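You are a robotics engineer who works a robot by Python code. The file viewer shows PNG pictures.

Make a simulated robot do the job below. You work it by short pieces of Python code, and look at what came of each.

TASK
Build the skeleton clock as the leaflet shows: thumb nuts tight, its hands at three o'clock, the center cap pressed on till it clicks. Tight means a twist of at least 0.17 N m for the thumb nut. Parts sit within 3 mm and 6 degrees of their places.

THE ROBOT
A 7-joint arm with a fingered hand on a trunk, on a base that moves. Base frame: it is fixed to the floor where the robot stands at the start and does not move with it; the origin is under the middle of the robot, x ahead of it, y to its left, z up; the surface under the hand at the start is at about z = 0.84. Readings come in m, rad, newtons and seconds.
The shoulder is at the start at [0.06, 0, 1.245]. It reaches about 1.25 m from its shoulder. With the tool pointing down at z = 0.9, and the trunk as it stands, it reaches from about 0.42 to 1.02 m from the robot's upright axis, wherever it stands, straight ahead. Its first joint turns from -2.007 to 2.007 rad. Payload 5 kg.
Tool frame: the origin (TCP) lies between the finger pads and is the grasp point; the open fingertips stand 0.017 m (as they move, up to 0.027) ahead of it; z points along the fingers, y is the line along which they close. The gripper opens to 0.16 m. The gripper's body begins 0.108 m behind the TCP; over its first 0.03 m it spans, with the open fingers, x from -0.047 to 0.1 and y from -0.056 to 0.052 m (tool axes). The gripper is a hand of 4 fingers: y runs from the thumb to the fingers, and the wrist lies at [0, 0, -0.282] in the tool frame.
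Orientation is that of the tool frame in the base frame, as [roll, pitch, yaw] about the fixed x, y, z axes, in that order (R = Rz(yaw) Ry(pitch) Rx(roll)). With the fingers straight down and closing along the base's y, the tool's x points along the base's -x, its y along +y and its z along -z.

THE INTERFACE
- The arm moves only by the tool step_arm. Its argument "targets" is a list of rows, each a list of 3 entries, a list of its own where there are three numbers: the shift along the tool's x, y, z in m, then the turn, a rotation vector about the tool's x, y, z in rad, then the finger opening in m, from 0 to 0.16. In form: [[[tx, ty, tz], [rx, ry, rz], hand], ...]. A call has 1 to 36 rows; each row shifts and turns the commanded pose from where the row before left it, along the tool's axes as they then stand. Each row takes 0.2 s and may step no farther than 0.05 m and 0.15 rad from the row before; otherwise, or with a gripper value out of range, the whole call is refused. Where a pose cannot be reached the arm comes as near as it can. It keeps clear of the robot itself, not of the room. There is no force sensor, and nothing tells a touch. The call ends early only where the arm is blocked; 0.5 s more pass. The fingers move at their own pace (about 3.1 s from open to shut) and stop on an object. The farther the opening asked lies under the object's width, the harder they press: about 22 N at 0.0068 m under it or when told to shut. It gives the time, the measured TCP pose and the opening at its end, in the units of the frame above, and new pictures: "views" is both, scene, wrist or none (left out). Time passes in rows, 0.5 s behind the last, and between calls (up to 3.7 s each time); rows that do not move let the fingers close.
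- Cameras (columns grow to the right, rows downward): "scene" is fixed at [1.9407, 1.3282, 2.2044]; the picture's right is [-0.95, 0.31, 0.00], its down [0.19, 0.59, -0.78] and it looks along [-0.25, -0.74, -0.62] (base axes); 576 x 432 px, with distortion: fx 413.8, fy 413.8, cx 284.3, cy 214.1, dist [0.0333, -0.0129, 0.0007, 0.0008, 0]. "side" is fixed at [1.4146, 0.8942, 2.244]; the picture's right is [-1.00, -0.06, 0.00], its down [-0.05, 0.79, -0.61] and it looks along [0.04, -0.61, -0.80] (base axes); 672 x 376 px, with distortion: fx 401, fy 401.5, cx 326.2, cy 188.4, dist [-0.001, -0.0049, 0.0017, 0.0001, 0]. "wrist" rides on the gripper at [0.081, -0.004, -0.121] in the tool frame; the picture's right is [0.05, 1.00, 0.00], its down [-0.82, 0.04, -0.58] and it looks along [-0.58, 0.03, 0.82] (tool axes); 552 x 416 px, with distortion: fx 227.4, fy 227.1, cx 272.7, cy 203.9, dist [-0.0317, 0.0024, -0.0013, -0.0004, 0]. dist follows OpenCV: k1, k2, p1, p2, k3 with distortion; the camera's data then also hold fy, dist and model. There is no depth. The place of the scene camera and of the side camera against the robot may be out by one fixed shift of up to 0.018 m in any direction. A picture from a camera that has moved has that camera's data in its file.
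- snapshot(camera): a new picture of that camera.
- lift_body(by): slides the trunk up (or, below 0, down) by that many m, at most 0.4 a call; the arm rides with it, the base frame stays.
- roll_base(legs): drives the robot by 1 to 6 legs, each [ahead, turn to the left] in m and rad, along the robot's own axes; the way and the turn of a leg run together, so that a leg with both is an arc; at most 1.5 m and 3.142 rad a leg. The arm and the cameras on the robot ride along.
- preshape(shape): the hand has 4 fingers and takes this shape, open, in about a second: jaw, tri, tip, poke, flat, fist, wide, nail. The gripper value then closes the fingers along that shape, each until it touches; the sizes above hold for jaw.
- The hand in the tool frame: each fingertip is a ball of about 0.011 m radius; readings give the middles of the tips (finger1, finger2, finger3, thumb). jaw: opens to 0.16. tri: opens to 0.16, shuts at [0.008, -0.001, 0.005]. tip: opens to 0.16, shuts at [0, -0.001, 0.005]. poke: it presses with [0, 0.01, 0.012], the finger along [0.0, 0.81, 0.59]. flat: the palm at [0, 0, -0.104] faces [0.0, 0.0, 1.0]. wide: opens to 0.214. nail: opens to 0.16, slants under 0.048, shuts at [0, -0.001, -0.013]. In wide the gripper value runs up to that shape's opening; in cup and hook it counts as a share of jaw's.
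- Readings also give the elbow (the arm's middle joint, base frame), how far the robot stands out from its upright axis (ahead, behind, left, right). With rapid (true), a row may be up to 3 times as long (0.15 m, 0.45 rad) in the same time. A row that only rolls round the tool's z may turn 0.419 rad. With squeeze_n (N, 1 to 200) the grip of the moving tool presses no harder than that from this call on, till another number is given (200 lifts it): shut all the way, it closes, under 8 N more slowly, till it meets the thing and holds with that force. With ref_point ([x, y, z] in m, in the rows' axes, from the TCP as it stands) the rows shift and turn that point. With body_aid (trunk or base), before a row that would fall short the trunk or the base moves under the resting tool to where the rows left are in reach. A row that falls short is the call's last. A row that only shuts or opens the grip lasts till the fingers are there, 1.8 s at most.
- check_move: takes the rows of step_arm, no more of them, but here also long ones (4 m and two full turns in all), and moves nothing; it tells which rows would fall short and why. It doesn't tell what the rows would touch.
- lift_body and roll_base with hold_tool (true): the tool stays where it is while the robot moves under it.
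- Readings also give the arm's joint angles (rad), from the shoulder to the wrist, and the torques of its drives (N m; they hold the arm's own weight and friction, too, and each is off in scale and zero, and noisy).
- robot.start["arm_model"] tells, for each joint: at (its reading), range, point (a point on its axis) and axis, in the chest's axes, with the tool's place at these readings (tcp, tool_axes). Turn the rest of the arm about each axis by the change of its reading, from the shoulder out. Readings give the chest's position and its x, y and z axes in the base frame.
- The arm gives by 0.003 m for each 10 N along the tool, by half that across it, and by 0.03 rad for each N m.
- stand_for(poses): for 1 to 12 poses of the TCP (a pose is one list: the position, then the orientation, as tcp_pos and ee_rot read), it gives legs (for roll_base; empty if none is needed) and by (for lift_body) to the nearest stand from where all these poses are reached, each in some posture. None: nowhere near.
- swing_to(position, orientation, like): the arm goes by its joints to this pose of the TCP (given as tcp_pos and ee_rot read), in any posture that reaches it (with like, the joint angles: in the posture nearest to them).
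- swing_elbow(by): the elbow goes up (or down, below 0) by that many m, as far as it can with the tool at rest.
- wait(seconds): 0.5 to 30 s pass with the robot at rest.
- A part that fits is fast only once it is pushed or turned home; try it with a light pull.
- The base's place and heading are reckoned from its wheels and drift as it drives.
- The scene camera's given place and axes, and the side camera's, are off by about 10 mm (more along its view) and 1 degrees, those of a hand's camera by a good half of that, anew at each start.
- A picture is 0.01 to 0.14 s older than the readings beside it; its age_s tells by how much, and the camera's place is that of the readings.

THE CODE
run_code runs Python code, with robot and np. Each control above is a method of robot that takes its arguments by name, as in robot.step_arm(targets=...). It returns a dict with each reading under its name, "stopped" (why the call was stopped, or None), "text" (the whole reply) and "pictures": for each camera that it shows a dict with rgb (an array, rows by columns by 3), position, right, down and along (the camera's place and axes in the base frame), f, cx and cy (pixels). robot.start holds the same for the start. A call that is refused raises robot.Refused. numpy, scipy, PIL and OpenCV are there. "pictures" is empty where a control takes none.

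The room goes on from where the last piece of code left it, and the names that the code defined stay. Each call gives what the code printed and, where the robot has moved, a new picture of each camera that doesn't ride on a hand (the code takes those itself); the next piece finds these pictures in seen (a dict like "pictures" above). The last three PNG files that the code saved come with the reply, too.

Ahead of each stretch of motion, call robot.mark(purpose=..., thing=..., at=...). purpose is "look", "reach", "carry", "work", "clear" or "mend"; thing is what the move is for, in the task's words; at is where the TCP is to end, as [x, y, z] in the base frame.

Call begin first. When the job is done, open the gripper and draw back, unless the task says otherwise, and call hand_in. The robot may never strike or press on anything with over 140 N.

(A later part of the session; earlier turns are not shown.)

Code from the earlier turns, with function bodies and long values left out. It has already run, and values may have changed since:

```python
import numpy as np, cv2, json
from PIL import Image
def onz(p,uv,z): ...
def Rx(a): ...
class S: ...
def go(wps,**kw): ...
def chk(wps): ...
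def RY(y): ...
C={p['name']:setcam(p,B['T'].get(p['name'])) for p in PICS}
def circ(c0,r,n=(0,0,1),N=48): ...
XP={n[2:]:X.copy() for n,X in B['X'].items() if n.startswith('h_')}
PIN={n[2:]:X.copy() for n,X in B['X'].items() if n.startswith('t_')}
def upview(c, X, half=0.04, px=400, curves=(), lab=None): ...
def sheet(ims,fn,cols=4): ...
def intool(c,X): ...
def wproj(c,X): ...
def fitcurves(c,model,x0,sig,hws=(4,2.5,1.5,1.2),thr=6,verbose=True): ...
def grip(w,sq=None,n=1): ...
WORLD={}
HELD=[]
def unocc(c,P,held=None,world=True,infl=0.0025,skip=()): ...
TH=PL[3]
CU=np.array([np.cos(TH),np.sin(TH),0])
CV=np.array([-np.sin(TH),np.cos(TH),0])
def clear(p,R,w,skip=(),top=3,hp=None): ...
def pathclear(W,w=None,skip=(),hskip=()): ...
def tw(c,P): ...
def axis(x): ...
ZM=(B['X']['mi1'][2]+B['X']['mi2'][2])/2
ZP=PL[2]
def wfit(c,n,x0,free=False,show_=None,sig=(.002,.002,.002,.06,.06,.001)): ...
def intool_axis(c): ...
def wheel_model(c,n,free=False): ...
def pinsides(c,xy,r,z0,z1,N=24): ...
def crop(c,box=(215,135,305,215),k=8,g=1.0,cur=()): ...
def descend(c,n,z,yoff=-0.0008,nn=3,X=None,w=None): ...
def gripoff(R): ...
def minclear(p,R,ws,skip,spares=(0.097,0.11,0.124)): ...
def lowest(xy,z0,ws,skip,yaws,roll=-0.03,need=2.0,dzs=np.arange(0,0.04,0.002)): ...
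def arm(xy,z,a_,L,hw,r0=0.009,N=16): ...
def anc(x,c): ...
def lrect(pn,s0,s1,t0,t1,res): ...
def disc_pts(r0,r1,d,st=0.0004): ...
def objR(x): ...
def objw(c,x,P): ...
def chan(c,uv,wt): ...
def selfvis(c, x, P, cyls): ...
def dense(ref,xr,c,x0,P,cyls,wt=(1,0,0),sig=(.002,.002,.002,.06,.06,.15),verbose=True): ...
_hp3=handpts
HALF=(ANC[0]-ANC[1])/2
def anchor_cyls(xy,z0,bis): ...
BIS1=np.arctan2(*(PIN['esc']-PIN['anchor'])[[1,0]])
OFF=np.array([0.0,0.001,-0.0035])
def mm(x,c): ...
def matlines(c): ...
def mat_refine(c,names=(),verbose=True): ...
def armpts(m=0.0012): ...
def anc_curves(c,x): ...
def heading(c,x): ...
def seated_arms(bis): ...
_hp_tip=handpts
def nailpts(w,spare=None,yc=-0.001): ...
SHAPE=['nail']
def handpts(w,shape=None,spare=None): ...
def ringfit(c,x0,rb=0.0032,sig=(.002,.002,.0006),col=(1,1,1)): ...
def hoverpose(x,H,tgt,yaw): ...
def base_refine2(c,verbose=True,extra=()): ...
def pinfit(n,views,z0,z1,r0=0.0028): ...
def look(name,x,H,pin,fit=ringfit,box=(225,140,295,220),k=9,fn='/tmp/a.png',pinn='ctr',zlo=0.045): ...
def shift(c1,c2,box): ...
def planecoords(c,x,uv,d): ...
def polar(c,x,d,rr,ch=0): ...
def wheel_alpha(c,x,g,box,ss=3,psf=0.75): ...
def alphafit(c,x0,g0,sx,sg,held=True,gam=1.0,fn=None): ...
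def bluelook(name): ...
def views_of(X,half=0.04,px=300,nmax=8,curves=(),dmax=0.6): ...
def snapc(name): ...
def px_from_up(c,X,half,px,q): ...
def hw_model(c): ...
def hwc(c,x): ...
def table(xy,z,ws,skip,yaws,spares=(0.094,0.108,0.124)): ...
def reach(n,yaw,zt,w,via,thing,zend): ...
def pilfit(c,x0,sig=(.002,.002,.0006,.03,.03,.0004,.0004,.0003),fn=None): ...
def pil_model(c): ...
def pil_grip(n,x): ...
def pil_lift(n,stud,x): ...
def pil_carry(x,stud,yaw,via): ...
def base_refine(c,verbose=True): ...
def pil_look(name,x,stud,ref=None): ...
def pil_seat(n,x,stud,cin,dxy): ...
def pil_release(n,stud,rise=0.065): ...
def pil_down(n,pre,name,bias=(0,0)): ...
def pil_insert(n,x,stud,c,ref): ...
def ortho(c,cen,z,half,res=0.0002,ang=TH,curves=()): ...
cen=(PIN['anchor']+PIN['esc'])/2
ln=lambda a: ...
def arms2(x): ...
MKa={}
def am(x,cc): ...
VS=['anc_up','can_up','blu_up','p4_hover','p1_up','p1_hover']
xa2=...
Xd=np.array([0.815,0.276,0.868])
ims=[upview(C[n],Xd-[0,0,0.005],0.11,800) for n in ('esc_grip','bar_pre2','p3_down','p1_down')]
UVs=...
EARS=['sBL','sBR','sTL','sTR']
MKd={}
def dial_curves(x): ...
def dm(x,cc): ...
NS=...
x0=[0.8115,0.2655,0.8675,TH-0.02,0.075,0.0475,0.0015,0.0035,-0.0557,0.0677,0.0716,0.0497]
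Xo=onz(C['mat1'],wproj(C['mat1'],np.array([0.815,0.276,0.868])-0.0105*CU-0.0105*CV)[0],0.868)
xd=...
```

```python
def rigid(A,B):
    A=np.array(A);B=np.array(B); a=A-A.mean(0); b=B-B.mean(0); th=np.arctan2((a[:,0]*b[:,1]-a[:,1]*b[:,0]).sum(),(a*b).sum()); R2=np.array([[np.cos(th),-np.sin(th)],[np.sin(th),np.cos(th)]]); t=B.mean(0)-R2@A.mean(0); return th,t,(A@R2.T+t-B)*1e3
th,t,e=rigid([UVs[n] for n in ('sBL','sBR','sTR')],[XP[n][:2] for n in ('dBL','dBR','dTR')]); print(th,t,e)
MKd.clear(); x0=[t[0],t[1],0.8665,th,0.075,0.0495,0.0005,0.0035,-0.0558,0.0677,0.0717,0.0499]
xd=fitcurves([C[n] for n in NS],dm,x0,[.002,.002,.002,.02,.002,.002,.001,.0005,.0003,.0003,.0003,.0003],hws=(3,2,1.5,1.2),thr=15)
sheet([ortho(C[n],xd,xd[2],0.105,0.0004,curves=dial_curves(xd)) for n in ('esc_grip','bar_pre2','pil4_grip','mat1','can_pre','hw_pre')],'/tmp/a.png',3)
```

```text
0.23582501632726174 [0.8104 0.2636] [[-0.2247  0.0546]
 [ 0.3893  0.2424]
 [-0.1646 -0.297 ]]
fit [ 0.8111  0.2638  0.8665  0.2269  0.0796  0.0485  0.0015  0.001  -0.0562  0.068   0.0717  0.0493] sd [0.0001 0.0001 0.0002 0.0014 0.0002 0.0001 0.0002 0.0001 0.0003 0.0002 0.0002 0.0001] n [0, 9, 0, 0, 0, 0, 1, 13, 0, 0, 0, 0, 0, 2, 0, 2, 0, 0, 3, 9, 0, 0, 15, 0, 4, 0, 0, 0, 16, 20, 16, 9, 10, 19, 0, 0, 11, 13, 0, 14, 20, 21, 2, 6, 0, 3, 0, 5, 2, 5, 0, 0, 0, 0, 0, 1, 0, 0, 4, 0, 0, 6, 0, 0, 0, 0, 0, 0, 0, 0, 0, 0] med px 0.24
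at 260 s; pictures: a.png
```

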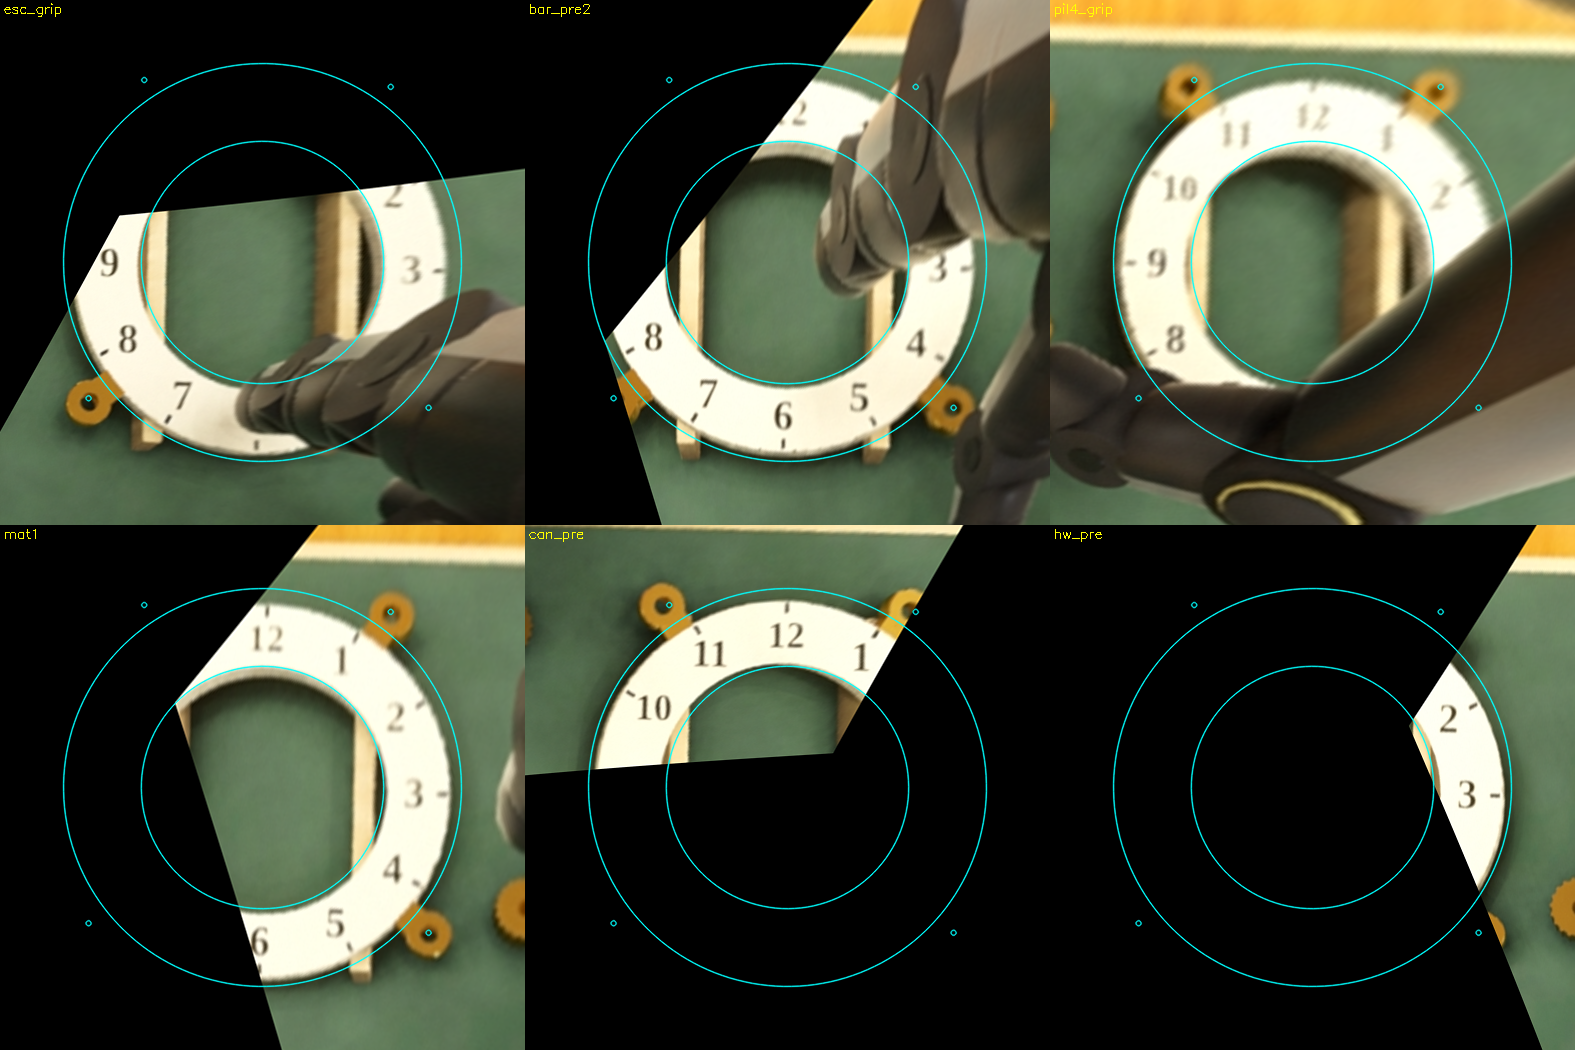

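```python
def dial_curves(x):
    cx,cy,z,th,Ro,Ri,de,rh,ub,vb,ut,vt=x; U=np.array([np.cos(th),np.sin(th),0]); V=np.array([-np.sin(th),np.cos(th),0]); o=np.array([cx,cy,z]); dn=(0,0,-1)
    cur=[circ(o,Ro,dn,N=160),circ(o,Ri,dn,N=120)]
    for u,v in ((ub,vb),(ub,-vb),(ut,vt),(ut,-vt)): cur.append(circ(o+u*U+v*V-[0,0,de],rh,dn,N=20))
    return cur
MKd.clear()
xd=fitcurves([C[n] for n in NS],dm,x0,[.002,.002,.002,.02,.002,.002,.001,.0005,.0003,.0003,.0003,.0003],hws=(3,2,1.5,1.2),thr=15)
sheet([ortho(C[n],xd,xd[2],0.105,0.0004,curves=dial_curves(xd)) for n in ('esc_grip','bar_pre2','pil4_grip','mat1','can_pre','hw_pre')],'/tmp/a.png',3)
def under(d): return [P-[0,0,d] for P in dial_curves(xd)[:2]]
Xs=np.r_[xd[:2],xd[2]]
sheet([upview(C['p3_down'],Xs+[-0.05,0.055,0],0.04,600,dial_curves(xd)+under(0.004)),upview(C['bar_pre2'],Xs+[-0.06,-0.03,0],0.04,600,dial_curves(xd)+under(0.004)),upview(C['mat1'],Xs+[0.05,0.0,0],0.04,600,dial_curves(xd)+under(0.004))],'/tmp/b.png',3)
```

```text
fit [ 0.8111  0.2637  0.8649  0.2331  0.075   0.0497  0.0001  0.0034 -0.0561  0.068   0.072   0.0499] sd [0.     0.     0.0001 0.0005 0.     0.     0.0001 0.     0.0001 0.0001 0.0001 0.0001] n [8, 36, 21, 0, 0, 0, 14, 43, 21, 0, 0, 0, 14, 45, 0, 21, 0, 0, 35, 30, 0, 0, 21, 0, 60, 0, 0, 0, 21, 21, 46, 53, 21, 21, 0, 0, 95, 41, 0, 21, 21, 21, 44, 33, 0, 21, 0, 21, 28, 21, 0, 0, 21, 7, 13, 20, 0, 0, 21, 0, 12, 9, 0, 0, 0, 0, 2, 0, 0, 0, 0, 0] med px 0.23
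at 260 s; pictures: a.png, b.png
```

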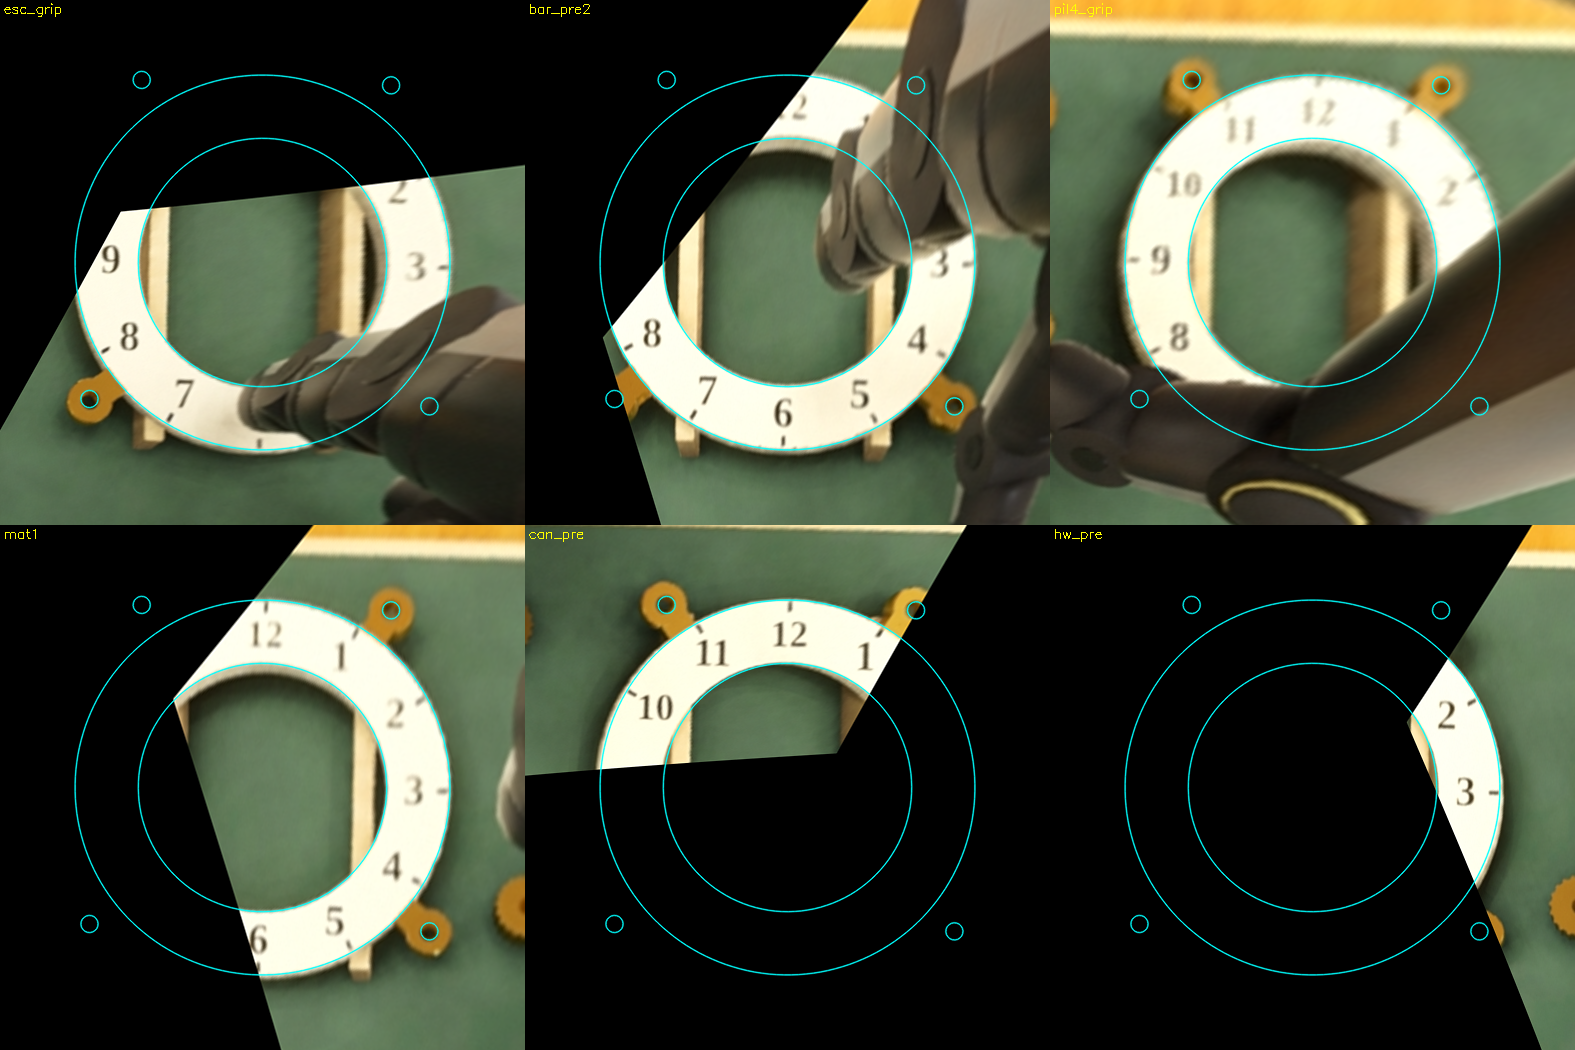

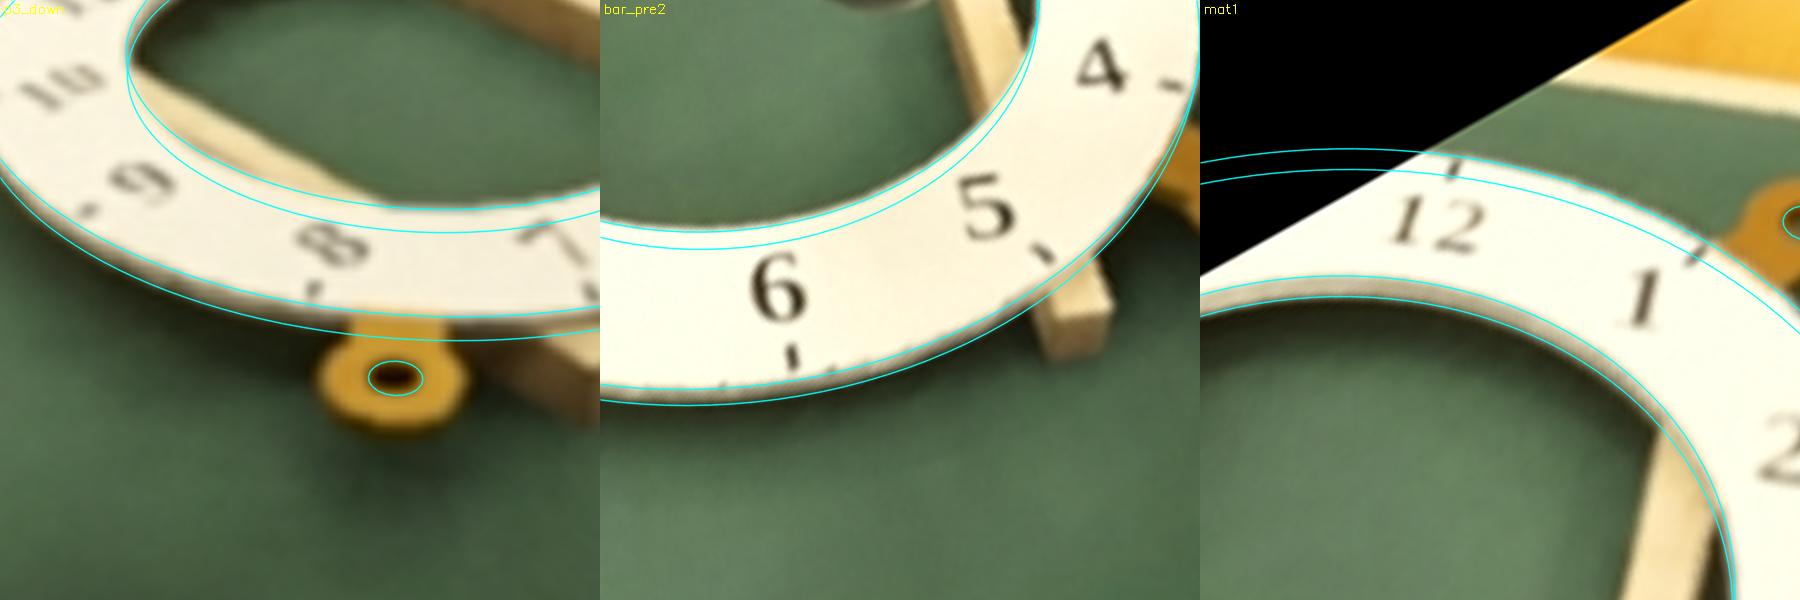

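```python
XP['dial']=xd[:3].copy(); DTH=xd[3]
WORLD['dial']=[(xd[0],xd[1],0.075,ZM+0.012,ZM+0.016)]+[(*P.mean(0)[:2],0.0095,ZM+0.012,ZM+0.016) for P in dial_curves(xd)[2:]]
tg=np.r_[xd[:2],ZM+0.0185+0.04]-OFF
W=[dict(p=S.p+[0.004,0.04,0.012],R=RY(-1.8)@Rx(-0.04)),dict(p=[0.808,-0.06,0.985],R=RY(-1.25)@Rx(-0.02),w=0.1),dict(p=tg+[0,-0.012,0.014],R=RY(DTH-0.04),w=0.16),dict(p=tg+[0,0,0.006],R=RY(DTH)),dict(p=tg)]
assert pathclear(W)>8; chk(W)
robot.mark(purpose='reach',thing='dial ring',at=[float(xd[0]),float(xd[1]),float(ZM+0.0185)])
r=go(W)
r=robot.preshape(shape='jaw'); S.last=r; S.w=0.16; print(r['width'],r['fingertips'],r['tcp_pos'])
def jawpts(w,spare=None):
    H,L=_hp3(w,spare=0.09); H=H.copy(); k2=[i for i,l in enumerate(L) if l[:2]=='f2']; keep_=[i for i,l in enumerate(L) if l[:2] not in('f1','f3')]
    Hs=[H[keep_]]; Ls=[L[i] for i in keep_]
    for nm,sx in (('f1',1),('f3',-1)):
        Q=H[k2].copy(); Q[:,0]=sx*0.03; Hs.append(Q); Ls+=[nm+L[i][2:] for i in k2]
    return np.vstack(Hs),Ls
def handpts(w,shape=None,spare=None):
    s=shape or SHAPE[0]; return nailpts(w,spare) if s=='nail' else jawpts(w) if s=='jaw' else _hp_tip(w,spare=spare)
SHAPE[0]='jaw'
```

```text
[ 0.805 -0.222  0.987] (34.7, 'leaflet', 'body') 
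[ 0.808 -0.06   0.985] (33.8, 'pin_ctr', 'fnail') 
[0.811 0.251 0.925] (60.0, 'dial', 'fnail') 
[0.811 0.263 0.917] (52.9, 'dial', 'fnail') 
[0.811 0.263 0.911] (47.0, 'dial', 'fnail') 
every row is in reach
fingertips at the last pose, as now bent (base frame): [[0.754, 0.378, 0.923], [0.806, 0.288, 0.922], [0.812, 0.393, 0.924], [0.817, 0.24, 0.924]]
t 263.8 tcp [0.8117, 0.264, 0.909] err mm [ 0.6  1.3 -2.2] rot [-0.     0.004 -0.007] w 0.1596 stop None
0.1597 [[0.0295, 0.0924, 0.0058], [0.0, 0.0904, 0.006], [-0.0296, 0.0946, 0.0039], [-0.0001, -0.0937, 0.004]] [0.8119, 0.2638, 0.909]
at 265 s; pictures: scene, side
```

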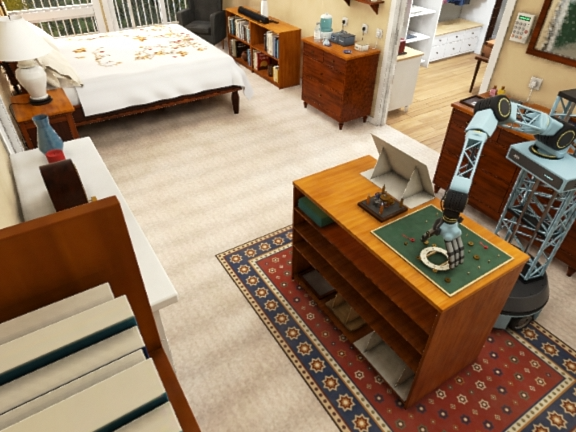

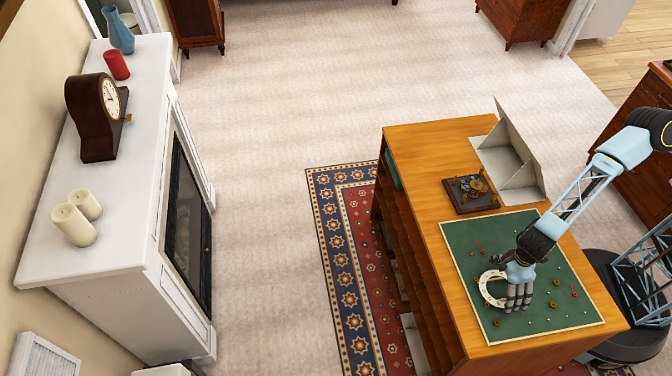

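```python
c=mat_refine(snapc('dial_pre'))
DG=xd[4:].copy()
def dial_local(rh=None):
    Ro,Ri,de,rh0,ub,vb,ut,vt=DG; rh=rh or rh0
    # object frame: z down, x toward 6 o'clock, y toward 9 o'clock
    return [circ([0,0,0],Ro,N=160),circ([0,0,0],Ri,N=120)]+[circ([-u,v,0],rh,N=20) for u,v in ((ub,vb),(ub,-vb),(ut,vt),(ut,-vt))]
def dial_model(c,ecol=(1,0.5,0),holes=True):
    MK={}; LOC=dial_local()
    def m(x):
        cur=[objw(c,x,P) for P in LOC]
        if not MK:
            for i,P in enumerate(cur):
                k=unocc(c,P,held=[],world=False,infl=0.003); far=((P-c['position'])[:,:2]*(P-P.mean(0))[:,:2]).sum(1)>0
                MK[i]=k&(far if i==0 else ~far if i==1 else (k.all() and holes))
        return [(P,k,MK[i]) for i,(P,k) in enumerate(zip(cur,[(-0.3,-0.6,-1),(0.3,0.6,1)]+[ecol]*4))]
    return m
def dialfit(c,x0,sig=(.002,.002,.001,.01,.01,.02),fn='/tmp/a.png',extra=(),**kw):
    x=fitcurves(c,dial_model(c,**kw),x0,sig,hws=(3,2,1.5,1.2),thr=15)
    if fn: Image.fromarray(crop(c,(90,20,460,330),4,1.0,[objw(c,x,P) for P in dial_local()]+list(extra))).save(fn)
    return x
x0=np.r_[intool(c,XP['dial']),intool_axis(c),0]
xdl=dialfit(c,x0); print(x0,tw(c,xdl[:3]),heading(c,xdl)-np.pi,c['T'][0],c['tp'])
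print(clear(np.r_[xd[:2],ZM+0.0185],RY(DTH),0.16,top=4))
```

```text
refine [0.09 0.04 0.12] [-0.4 -0.2  0.6] pts {} lines [11, 24, 0, 0] med 0.14
fit [ 0.0002  0.0004  0.0454 -0.0019 -0.0014 -0.006 ] sd [0.     0.     0.0001 0.0012 0.0015 0.0007] n [140, 35, 21, 21, 21, 21] med px 0.12
[ 0.0004 -0.      0.0446 -0.002  -0.001   0.    ] [0.8112 0.2642 0.8641] -6.050765842633337 [0.8116 0.2638 0.9094] [0.8119 0.2638 0.909 ]
[(2.4, 'dial', 'f20'), (17.3, 'nut4', 'f30'), (21.6, 'nut3', 'th0'), (34.9, 'peg_pil4', 'f10')]
at 265 s; pictures: a.png
```

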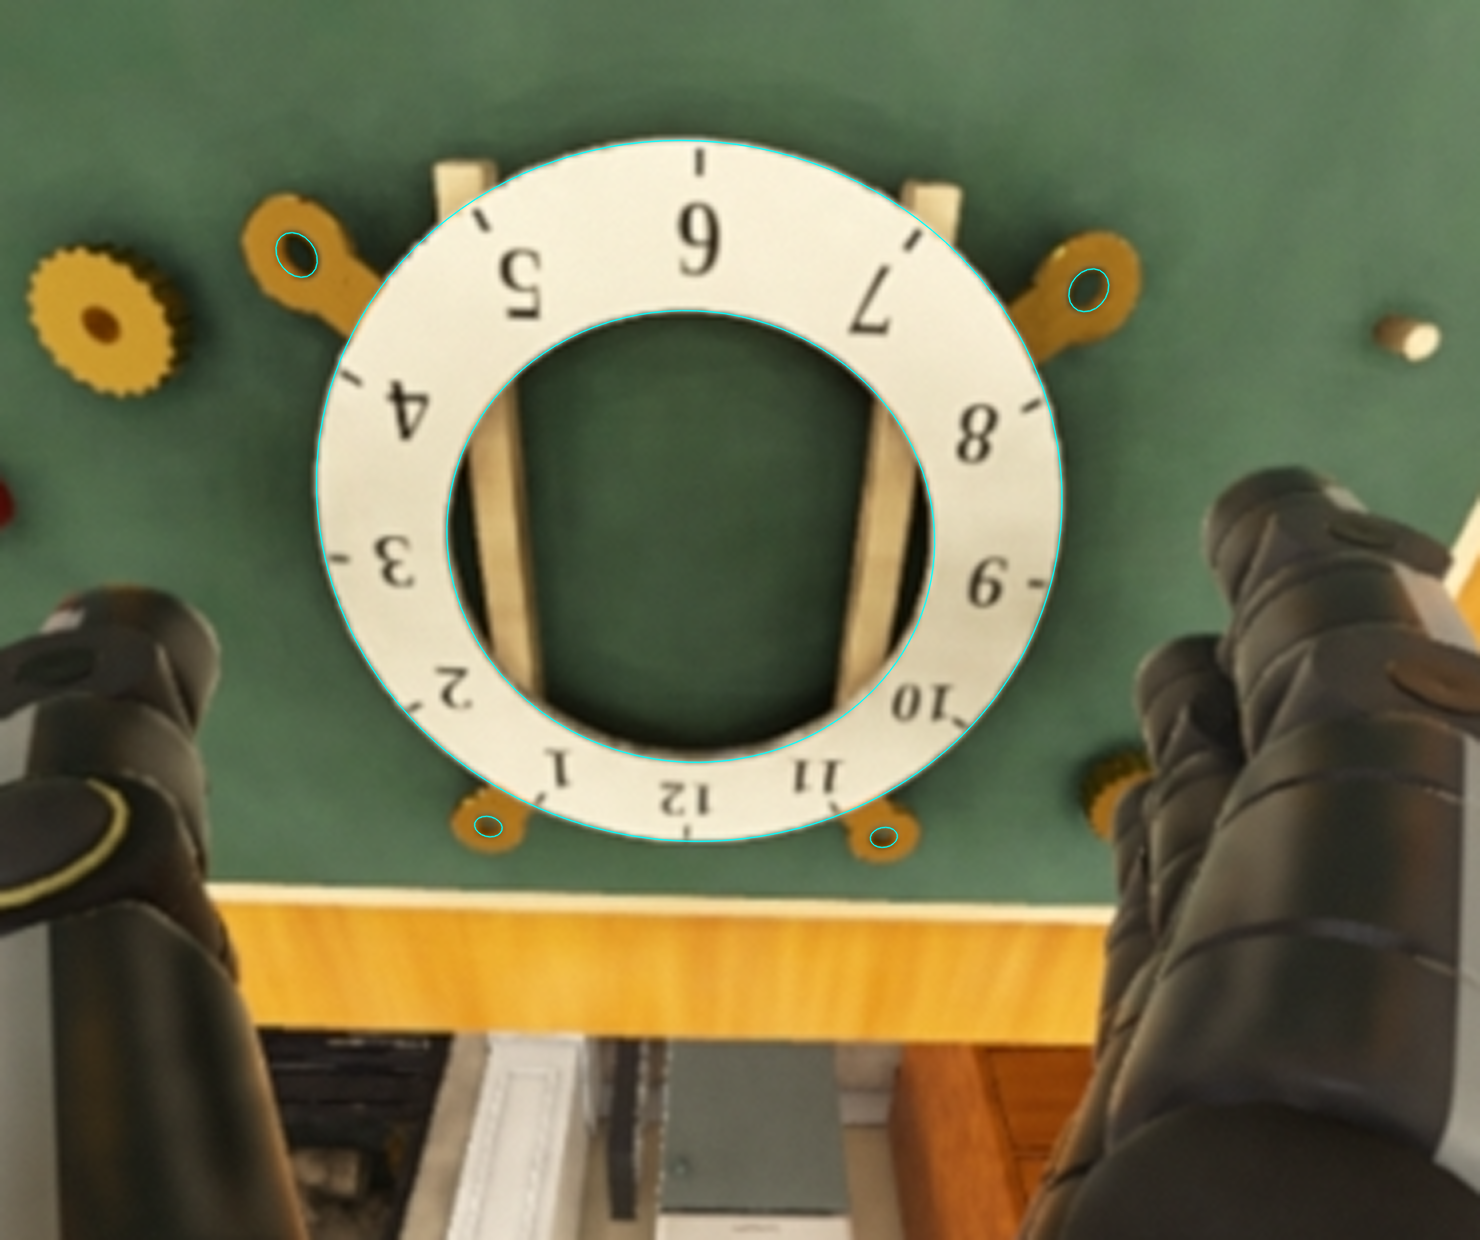

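```python
sh_=S.R@[0,0.0008,0]
r=go([dict(p=S.p+sh_+[0,0,-0.022]),dict(p=S.p+sh_+[0,0,-0.035]),dict(p=S.p+sh_+[0,0,-0.0418],n=2)]); print(r['fingertips'])
c=mat_refine(snapc('dial_down'))
x0=np.r_[intool(c,tw(C['dial_pre'],xdl[:3])),intool_axis(c),xdl[5]]; print(x0)
xdl=dialfit(c,x0); print(tw(c,xdl[:3]),c['T'][0],c['tp'])
```

```text
t 266.1 tcp [0.8117, 0.2655, 0.8681] err mm [ 0.8  2.  -1.3] rot [-0.     0.003 -0.007] w 0.1597 stop None
[[0.03, 0.0909, 0.0056], [0.0, 0.0904, 0.006], [-0.0302, 0.0912, 0.0057], [-0.0001, -0.0937, 0.004]]
refine [ 0.26 -0.75 -0.79] [-0.6 -0.4  0.2] pts {} lines [7, 19, 0, 0] med 0.12
[ 0.0003 -0.0006  0.0038 -0.0019 -0.0005 -0.006 ]
fit [ 0.0005 -0.0006  0.0035 -0.002  -0.0014 -0.0059] sd [0.     0.     0.     0.0008 0.001  0.0006] n [139, 35, 21, 21, 21, 21] med px 0.12
[0.811  0.2642 0.8643] [0.8114 0.2649 0.8679] [0.8117 0.2655 0.8681]
at 266 s; pictures: scene, side, a.png
```

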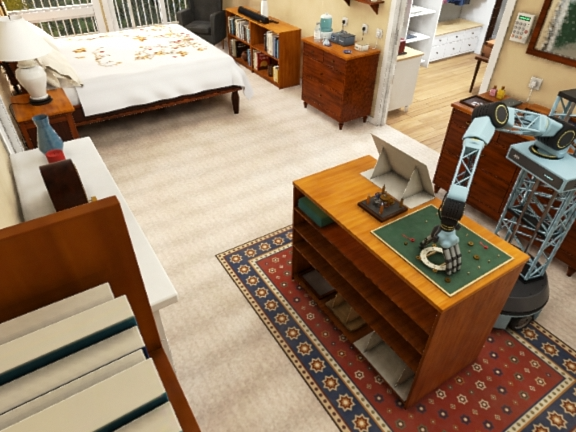

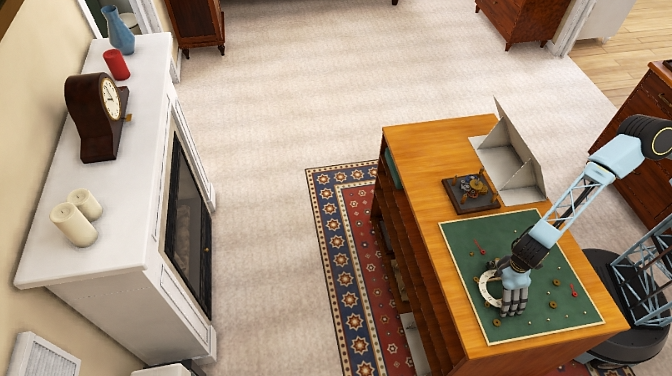

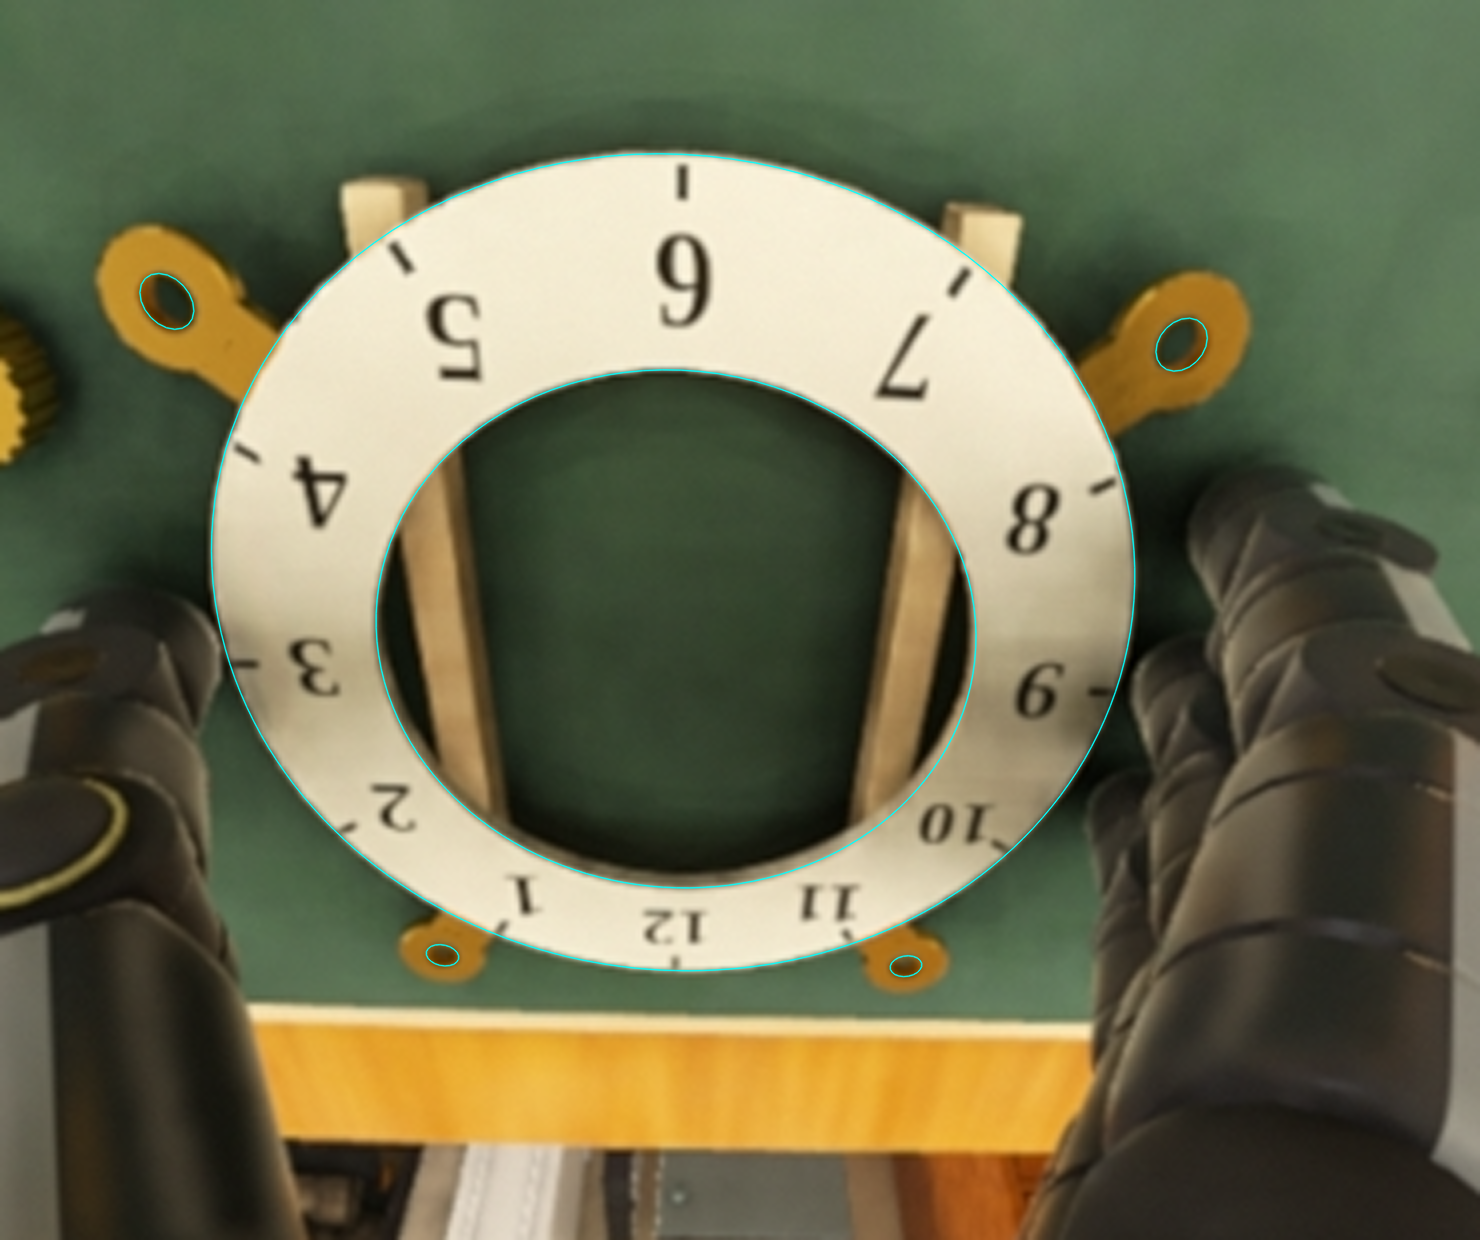

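```python
r=go([dict(p=S.p+[0,0,-0.0007],w=0.154)],squeeze_n=7)
r=grip(0.0,7,n=2); print(r['fingertips'])
c=snapc('dial_grip'); xdl2=dialfit(c,xdl); print(tw(c,xdl2[:3]),intool_axis(c))
```

```text
t 267.2 tcp [0.8116, 0.2668, 0.8676] err mm [ 0.7  3.3 -1.1] rot [-0.     0.003 -0.007] w 0.1552 stop None
t 268.6 tcp [0.8118, 0.2668, 0.8673] err mm [ 0.9  3.3 -1.4] rot [-0.     0.003 -0.007] w 0.1417 stop None
tips [0.0002, 0.0837, 0.0061] [0.0, -0.0875, 0.0034]
[[0.0312, 0.0769, 0.0068], [0.0002, 0.0837, 0.0061], [-0.0301, 0.0758, 0.0058], [0.0, -0.0875, 0.0034]]
fit [ 0.0013 -0.0017  0.0026 -0.0016 -0.0016 -0.0061] sd [0.     0.     0.0001 0.0008 0.0011 0.0006] n [110, 35, 21, 21, 21, 21] med px 0.12
[0.8108 0.2644 0.8646] [-0.0022 -0.0017]
at 269 s; pictures: scene, side, a.png
```

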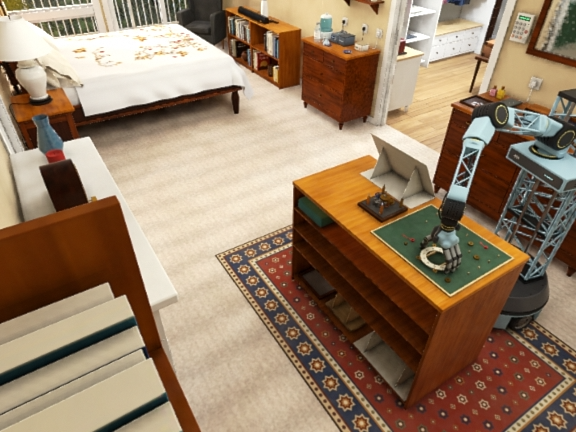

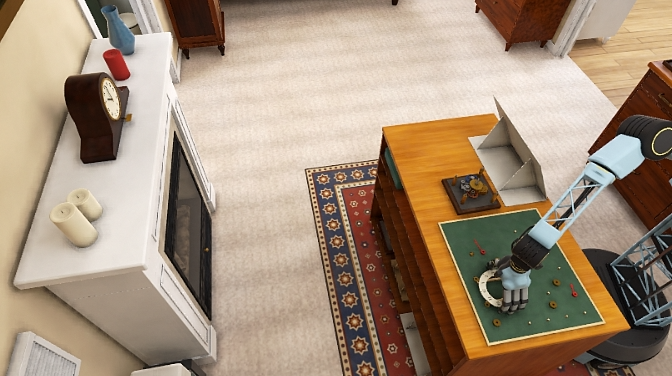

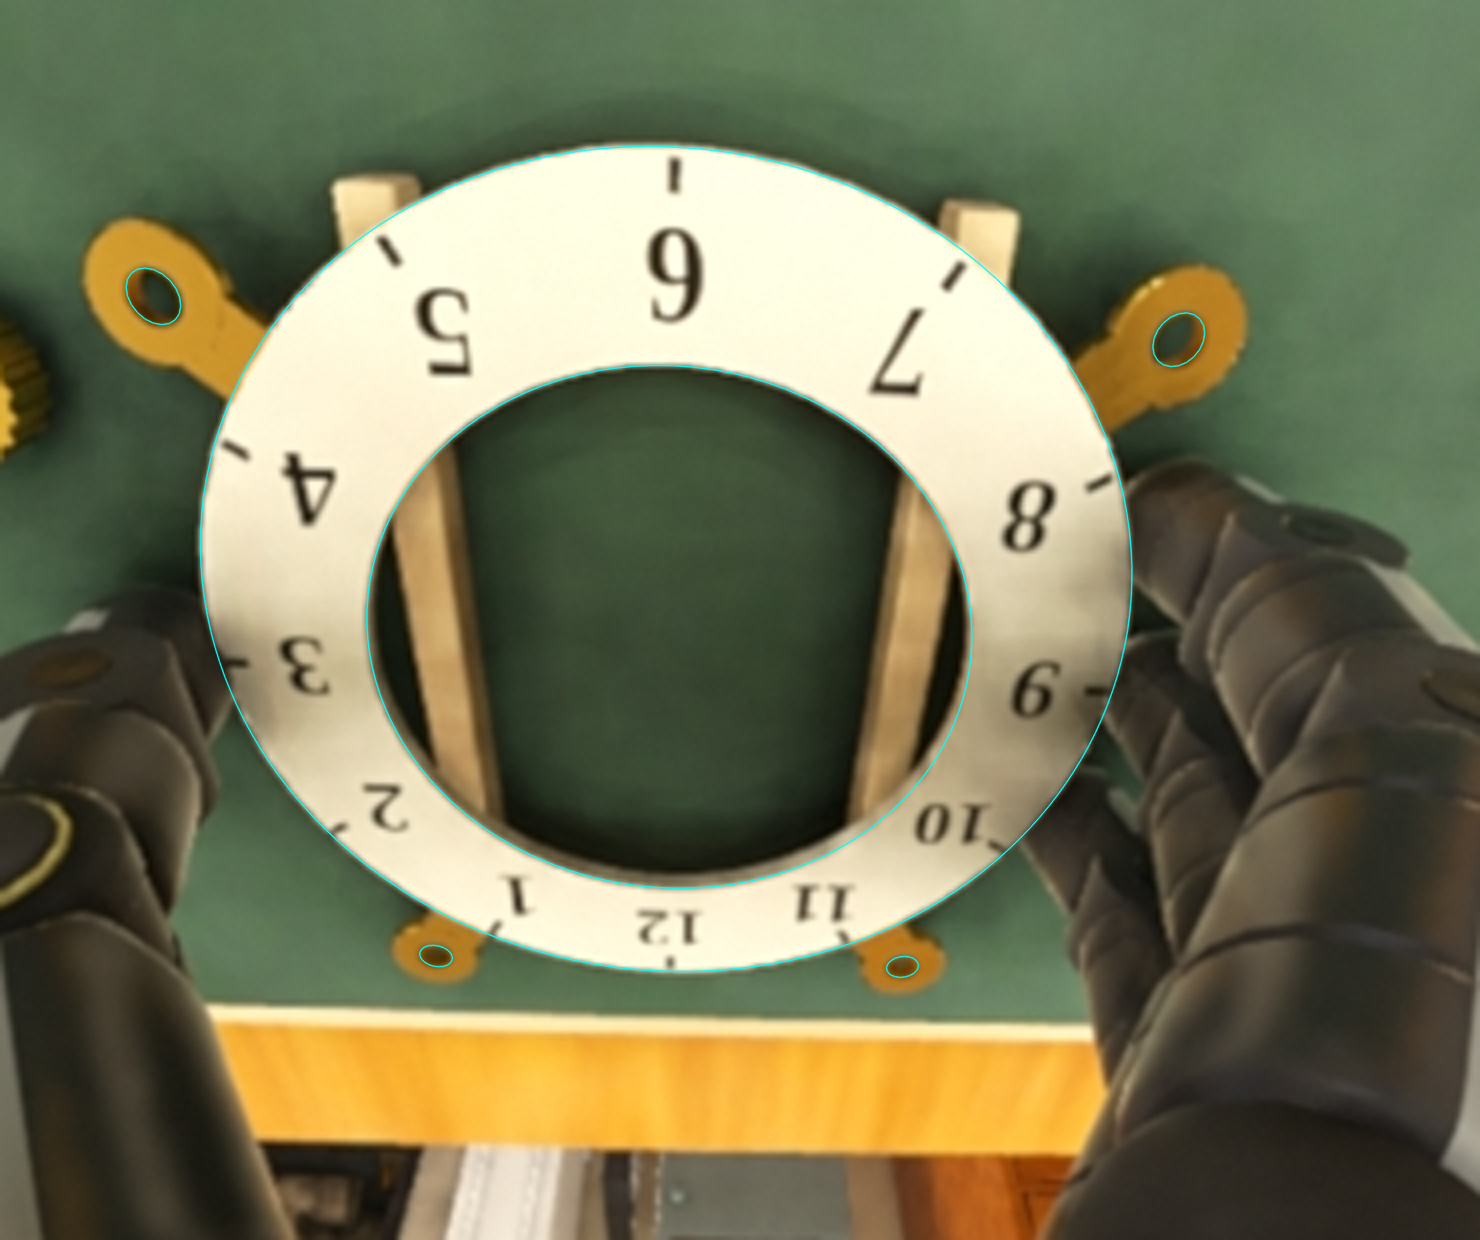

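```python
robot.mark(purpose='carry',thing='dial ring',at=[float(PIN['ctr'][0]),float(PIN['ctr'][1]),float(ZP+0.061)])
r=go([dict(p=S.p+[0,0,0.004]),dict(p=S.p+[0,0,0.02],step=0.008)]); print(r['fingertips'])
c=snapc('dial_lift'); xdl3=dialfit(c,xdl2); print(tw(c,xdl3[:3]),intool_axis(c))
```

```text
t 269.6 tcp [0.8114, 0.2668, 0.8881] err mm [ 0.5  3.3 -0.6] rot [-0.     0.003 -0.008] w 0.1396 stop None
[[0.0312, 0.0769, 0.0068], [0.0006, 0.0826, 0.007], [-0.0306, 0.0747, 0.005], [-0.0001, -0.0874, 0.0042]]
fit [ 0.0017 -0.0013  0.0029 -0.005   0.0001 -0.0044] sd [0.     0.     0.0001 0.001  0.0012 0.0007] n [110, 35, 21, 21, 20, 21] med px 0.18
[0.8101 0.2646 0.8851] [-0.0011 -0.0009]
at 270 s; pictures: scene, side, a.png
```

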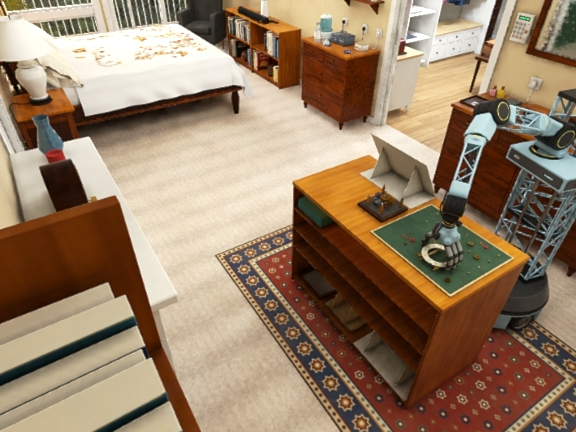

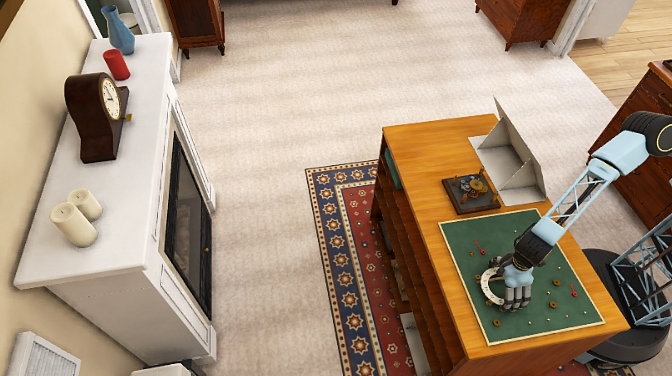

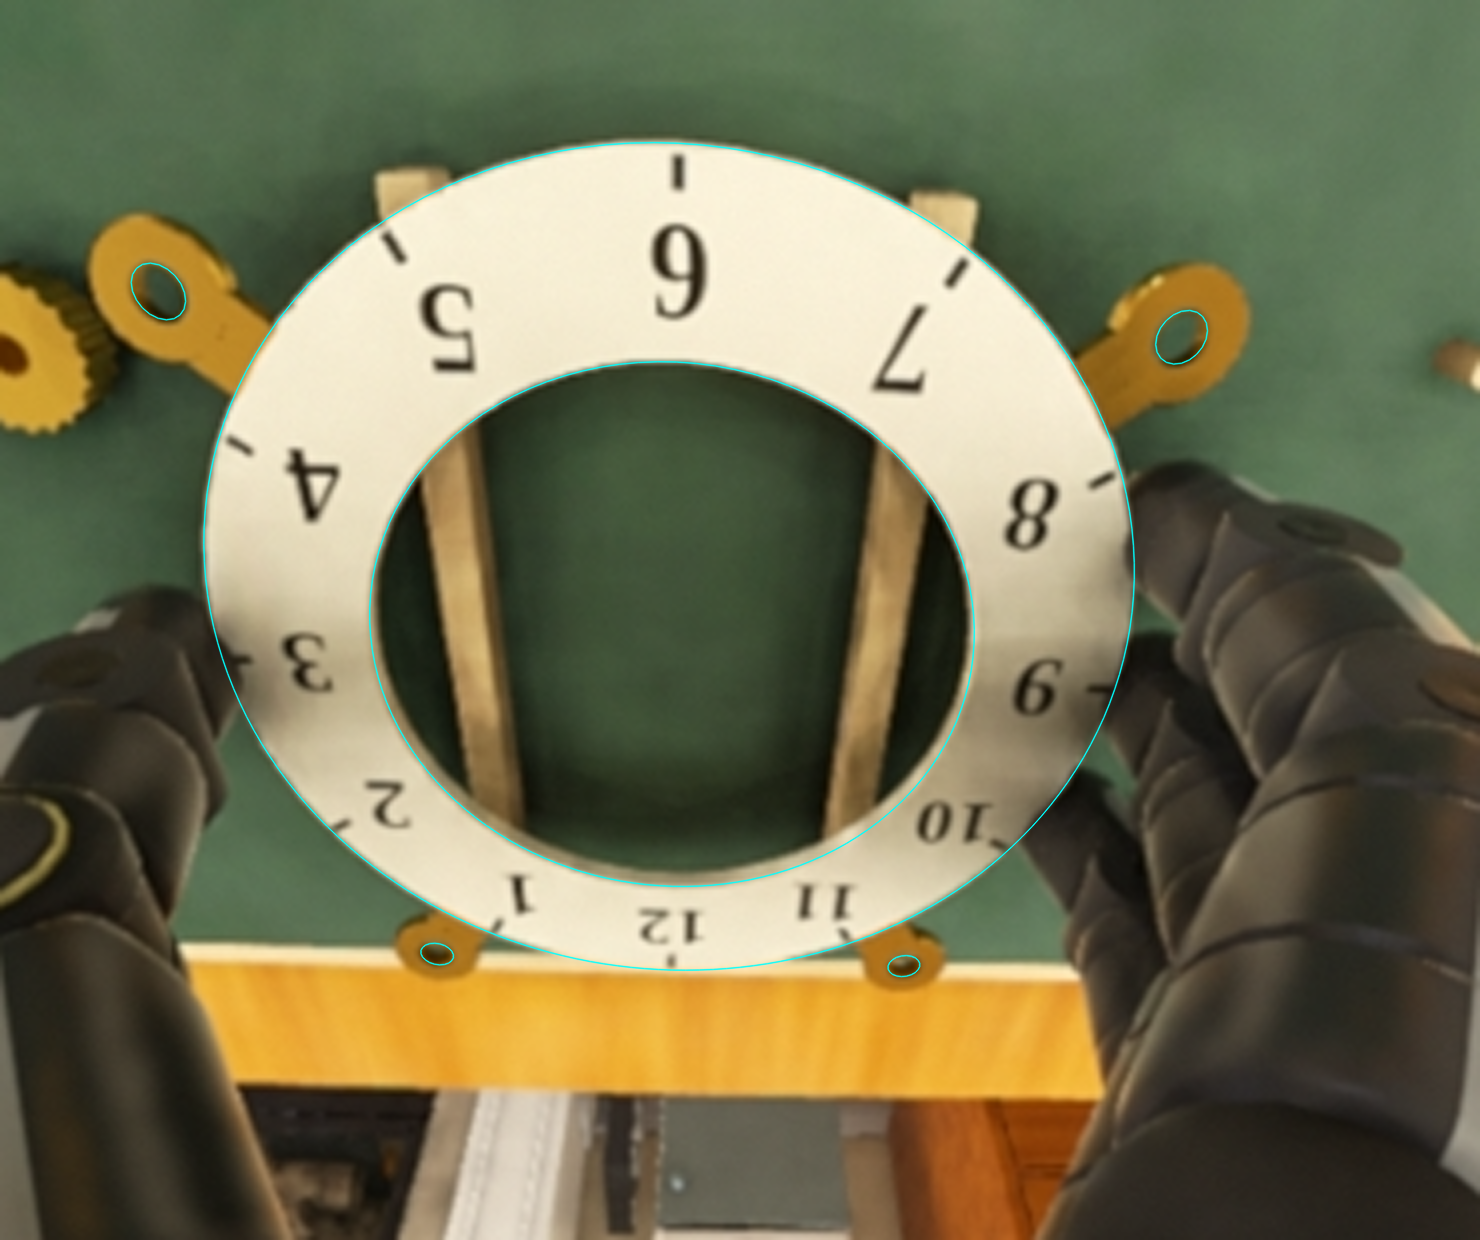

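```python
HL=np.array([P.mean(0) if False else P[:-1].mean(0) for P in dial_local()[2:]])   # hole centres, object frame
thT,tT,e=rigid([[-h[0],h[1]] for h in HL],[PIN[n][:2] for n in EARS]); print(thT,tT,PIN['ctr'],np.round(e,2))
def dial_pose(x,zb):
    Rw=RY(thT); R=Rw@objR(x).T; return np.r_[tT,zb+0.004]-R@x[:3],R
def dial_where(c,x):
    B=objw(c,x,HL+[0,0,0.004]); E=B-np.array([PIN[n] for n in EARS]); th,t,_=rigid([PIN[n][:2]-tT for n in EARS],B[:,:2]-tT)
    print('holes-studs mm',dict(zip(EARS,np.round(E*1e3,2).tolist())),'shift',np.round(t*1e3,2),'turn mrad',round(th*1e3,1)); return E,t,th
WORLD.pop('dial'); WORLD['sticks']=[(*(XP['dial'][:2]+u*CU[:2]+v*CV[:2]),0.005,ZM,ZM+0.012) for u in np.linspace(-0.075,0.075,16) for v in (-0.038,0.038)]
HELD[:]=[(xdl3[0],xdl3[1],0.075,0.003,0.007),(xdl3[0],xdl3[1],0.052,0.003,0.007)]+[(xdl3[0]+h[0],xdl3[1]+h[1],0.0095,0.003,0.007) for h in HL]
p1,R1=dial_pose(xdl3,0.944); p1=p1-np.array([0,0.0015,-0.0022])
W=[dict(p=S.p+[0,-0.006,0.016]),dict(p=S.p+[0.002,-0.03,0.04]),dict(p=[0.826,0.02,0.99],R=R1,step=0.035),dict(p=p1+[-0.001,0.012,0.037],step=0.035),dict(p=p1+[0,0,0.026]),dict(p=p1+[0,0,0.01]),dict(p=p1)]
assert pathclear(W,w=0.14,hskip=['sticks'])>6; chk(W)
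r=go(W); print(r['fingertips'])
```

```text
0.25352474515537043 [ 0.8351 -0.1793] [ 0.8351 -0.1794  0.954 ] [[-0.26  0.19]
 [-0.28 -0.42]
 [ 0.26  0.12]
 [ 0.28  0.11]]
[0.811 0.258 0.905] (34.0, 'sticks', 'f30') (32.2, 'nut3', 'held')
[0.813 0.234 0.929] (40.1, 'sticks', 'f30') (44.4, 'nut3', 'held')
[0.826 0.02  0.99 ] (52.9, 'sticks', 'f30') (62.1, 'nut3', 'held')
[ 0.835 -0.167  0.99 ] (22.7, 'pin_ctr', 'th0') (29.2, 'pin_ctr', 'held')
[ 0.836 -0.179  0.979] (37.3, 'pin_sBL', 'f10') (37.5, 'pin_sBR', 'held')
[ 0.836 -0.179  0.963] (25.3, 'pin_sBL', 'f10') (21.7, 'pin_sBR', 'held')
[ 0.836 -0.179  0.953] (19.6, 'pin_sBL', 'f10') (12.1, 'pin_sBR', 'held')
every row is in reach
fingertips at the last pose, as now bent (base frame): [[0.788, -0.11, 0.945], [0.815, -0.097, 0.945], [0.846, -0.097, 0.945], [0.857, -0.261, 0.947]]
t 273.6 tcp [0.8355, -0.1763, 0.9518] err mm [-0.9  2.8 -1.3] rot [-0.004  0.    -0.001] w 0.1395 stop None
[[0.0312, 0.0769, 0.0068], [0.0006, 0.0826, 0.007], [-0.0306, 0.0747, 0.005], [-0.0001, -0.0874, 0.0042]]
at 274 s; pictures: scene, side
```

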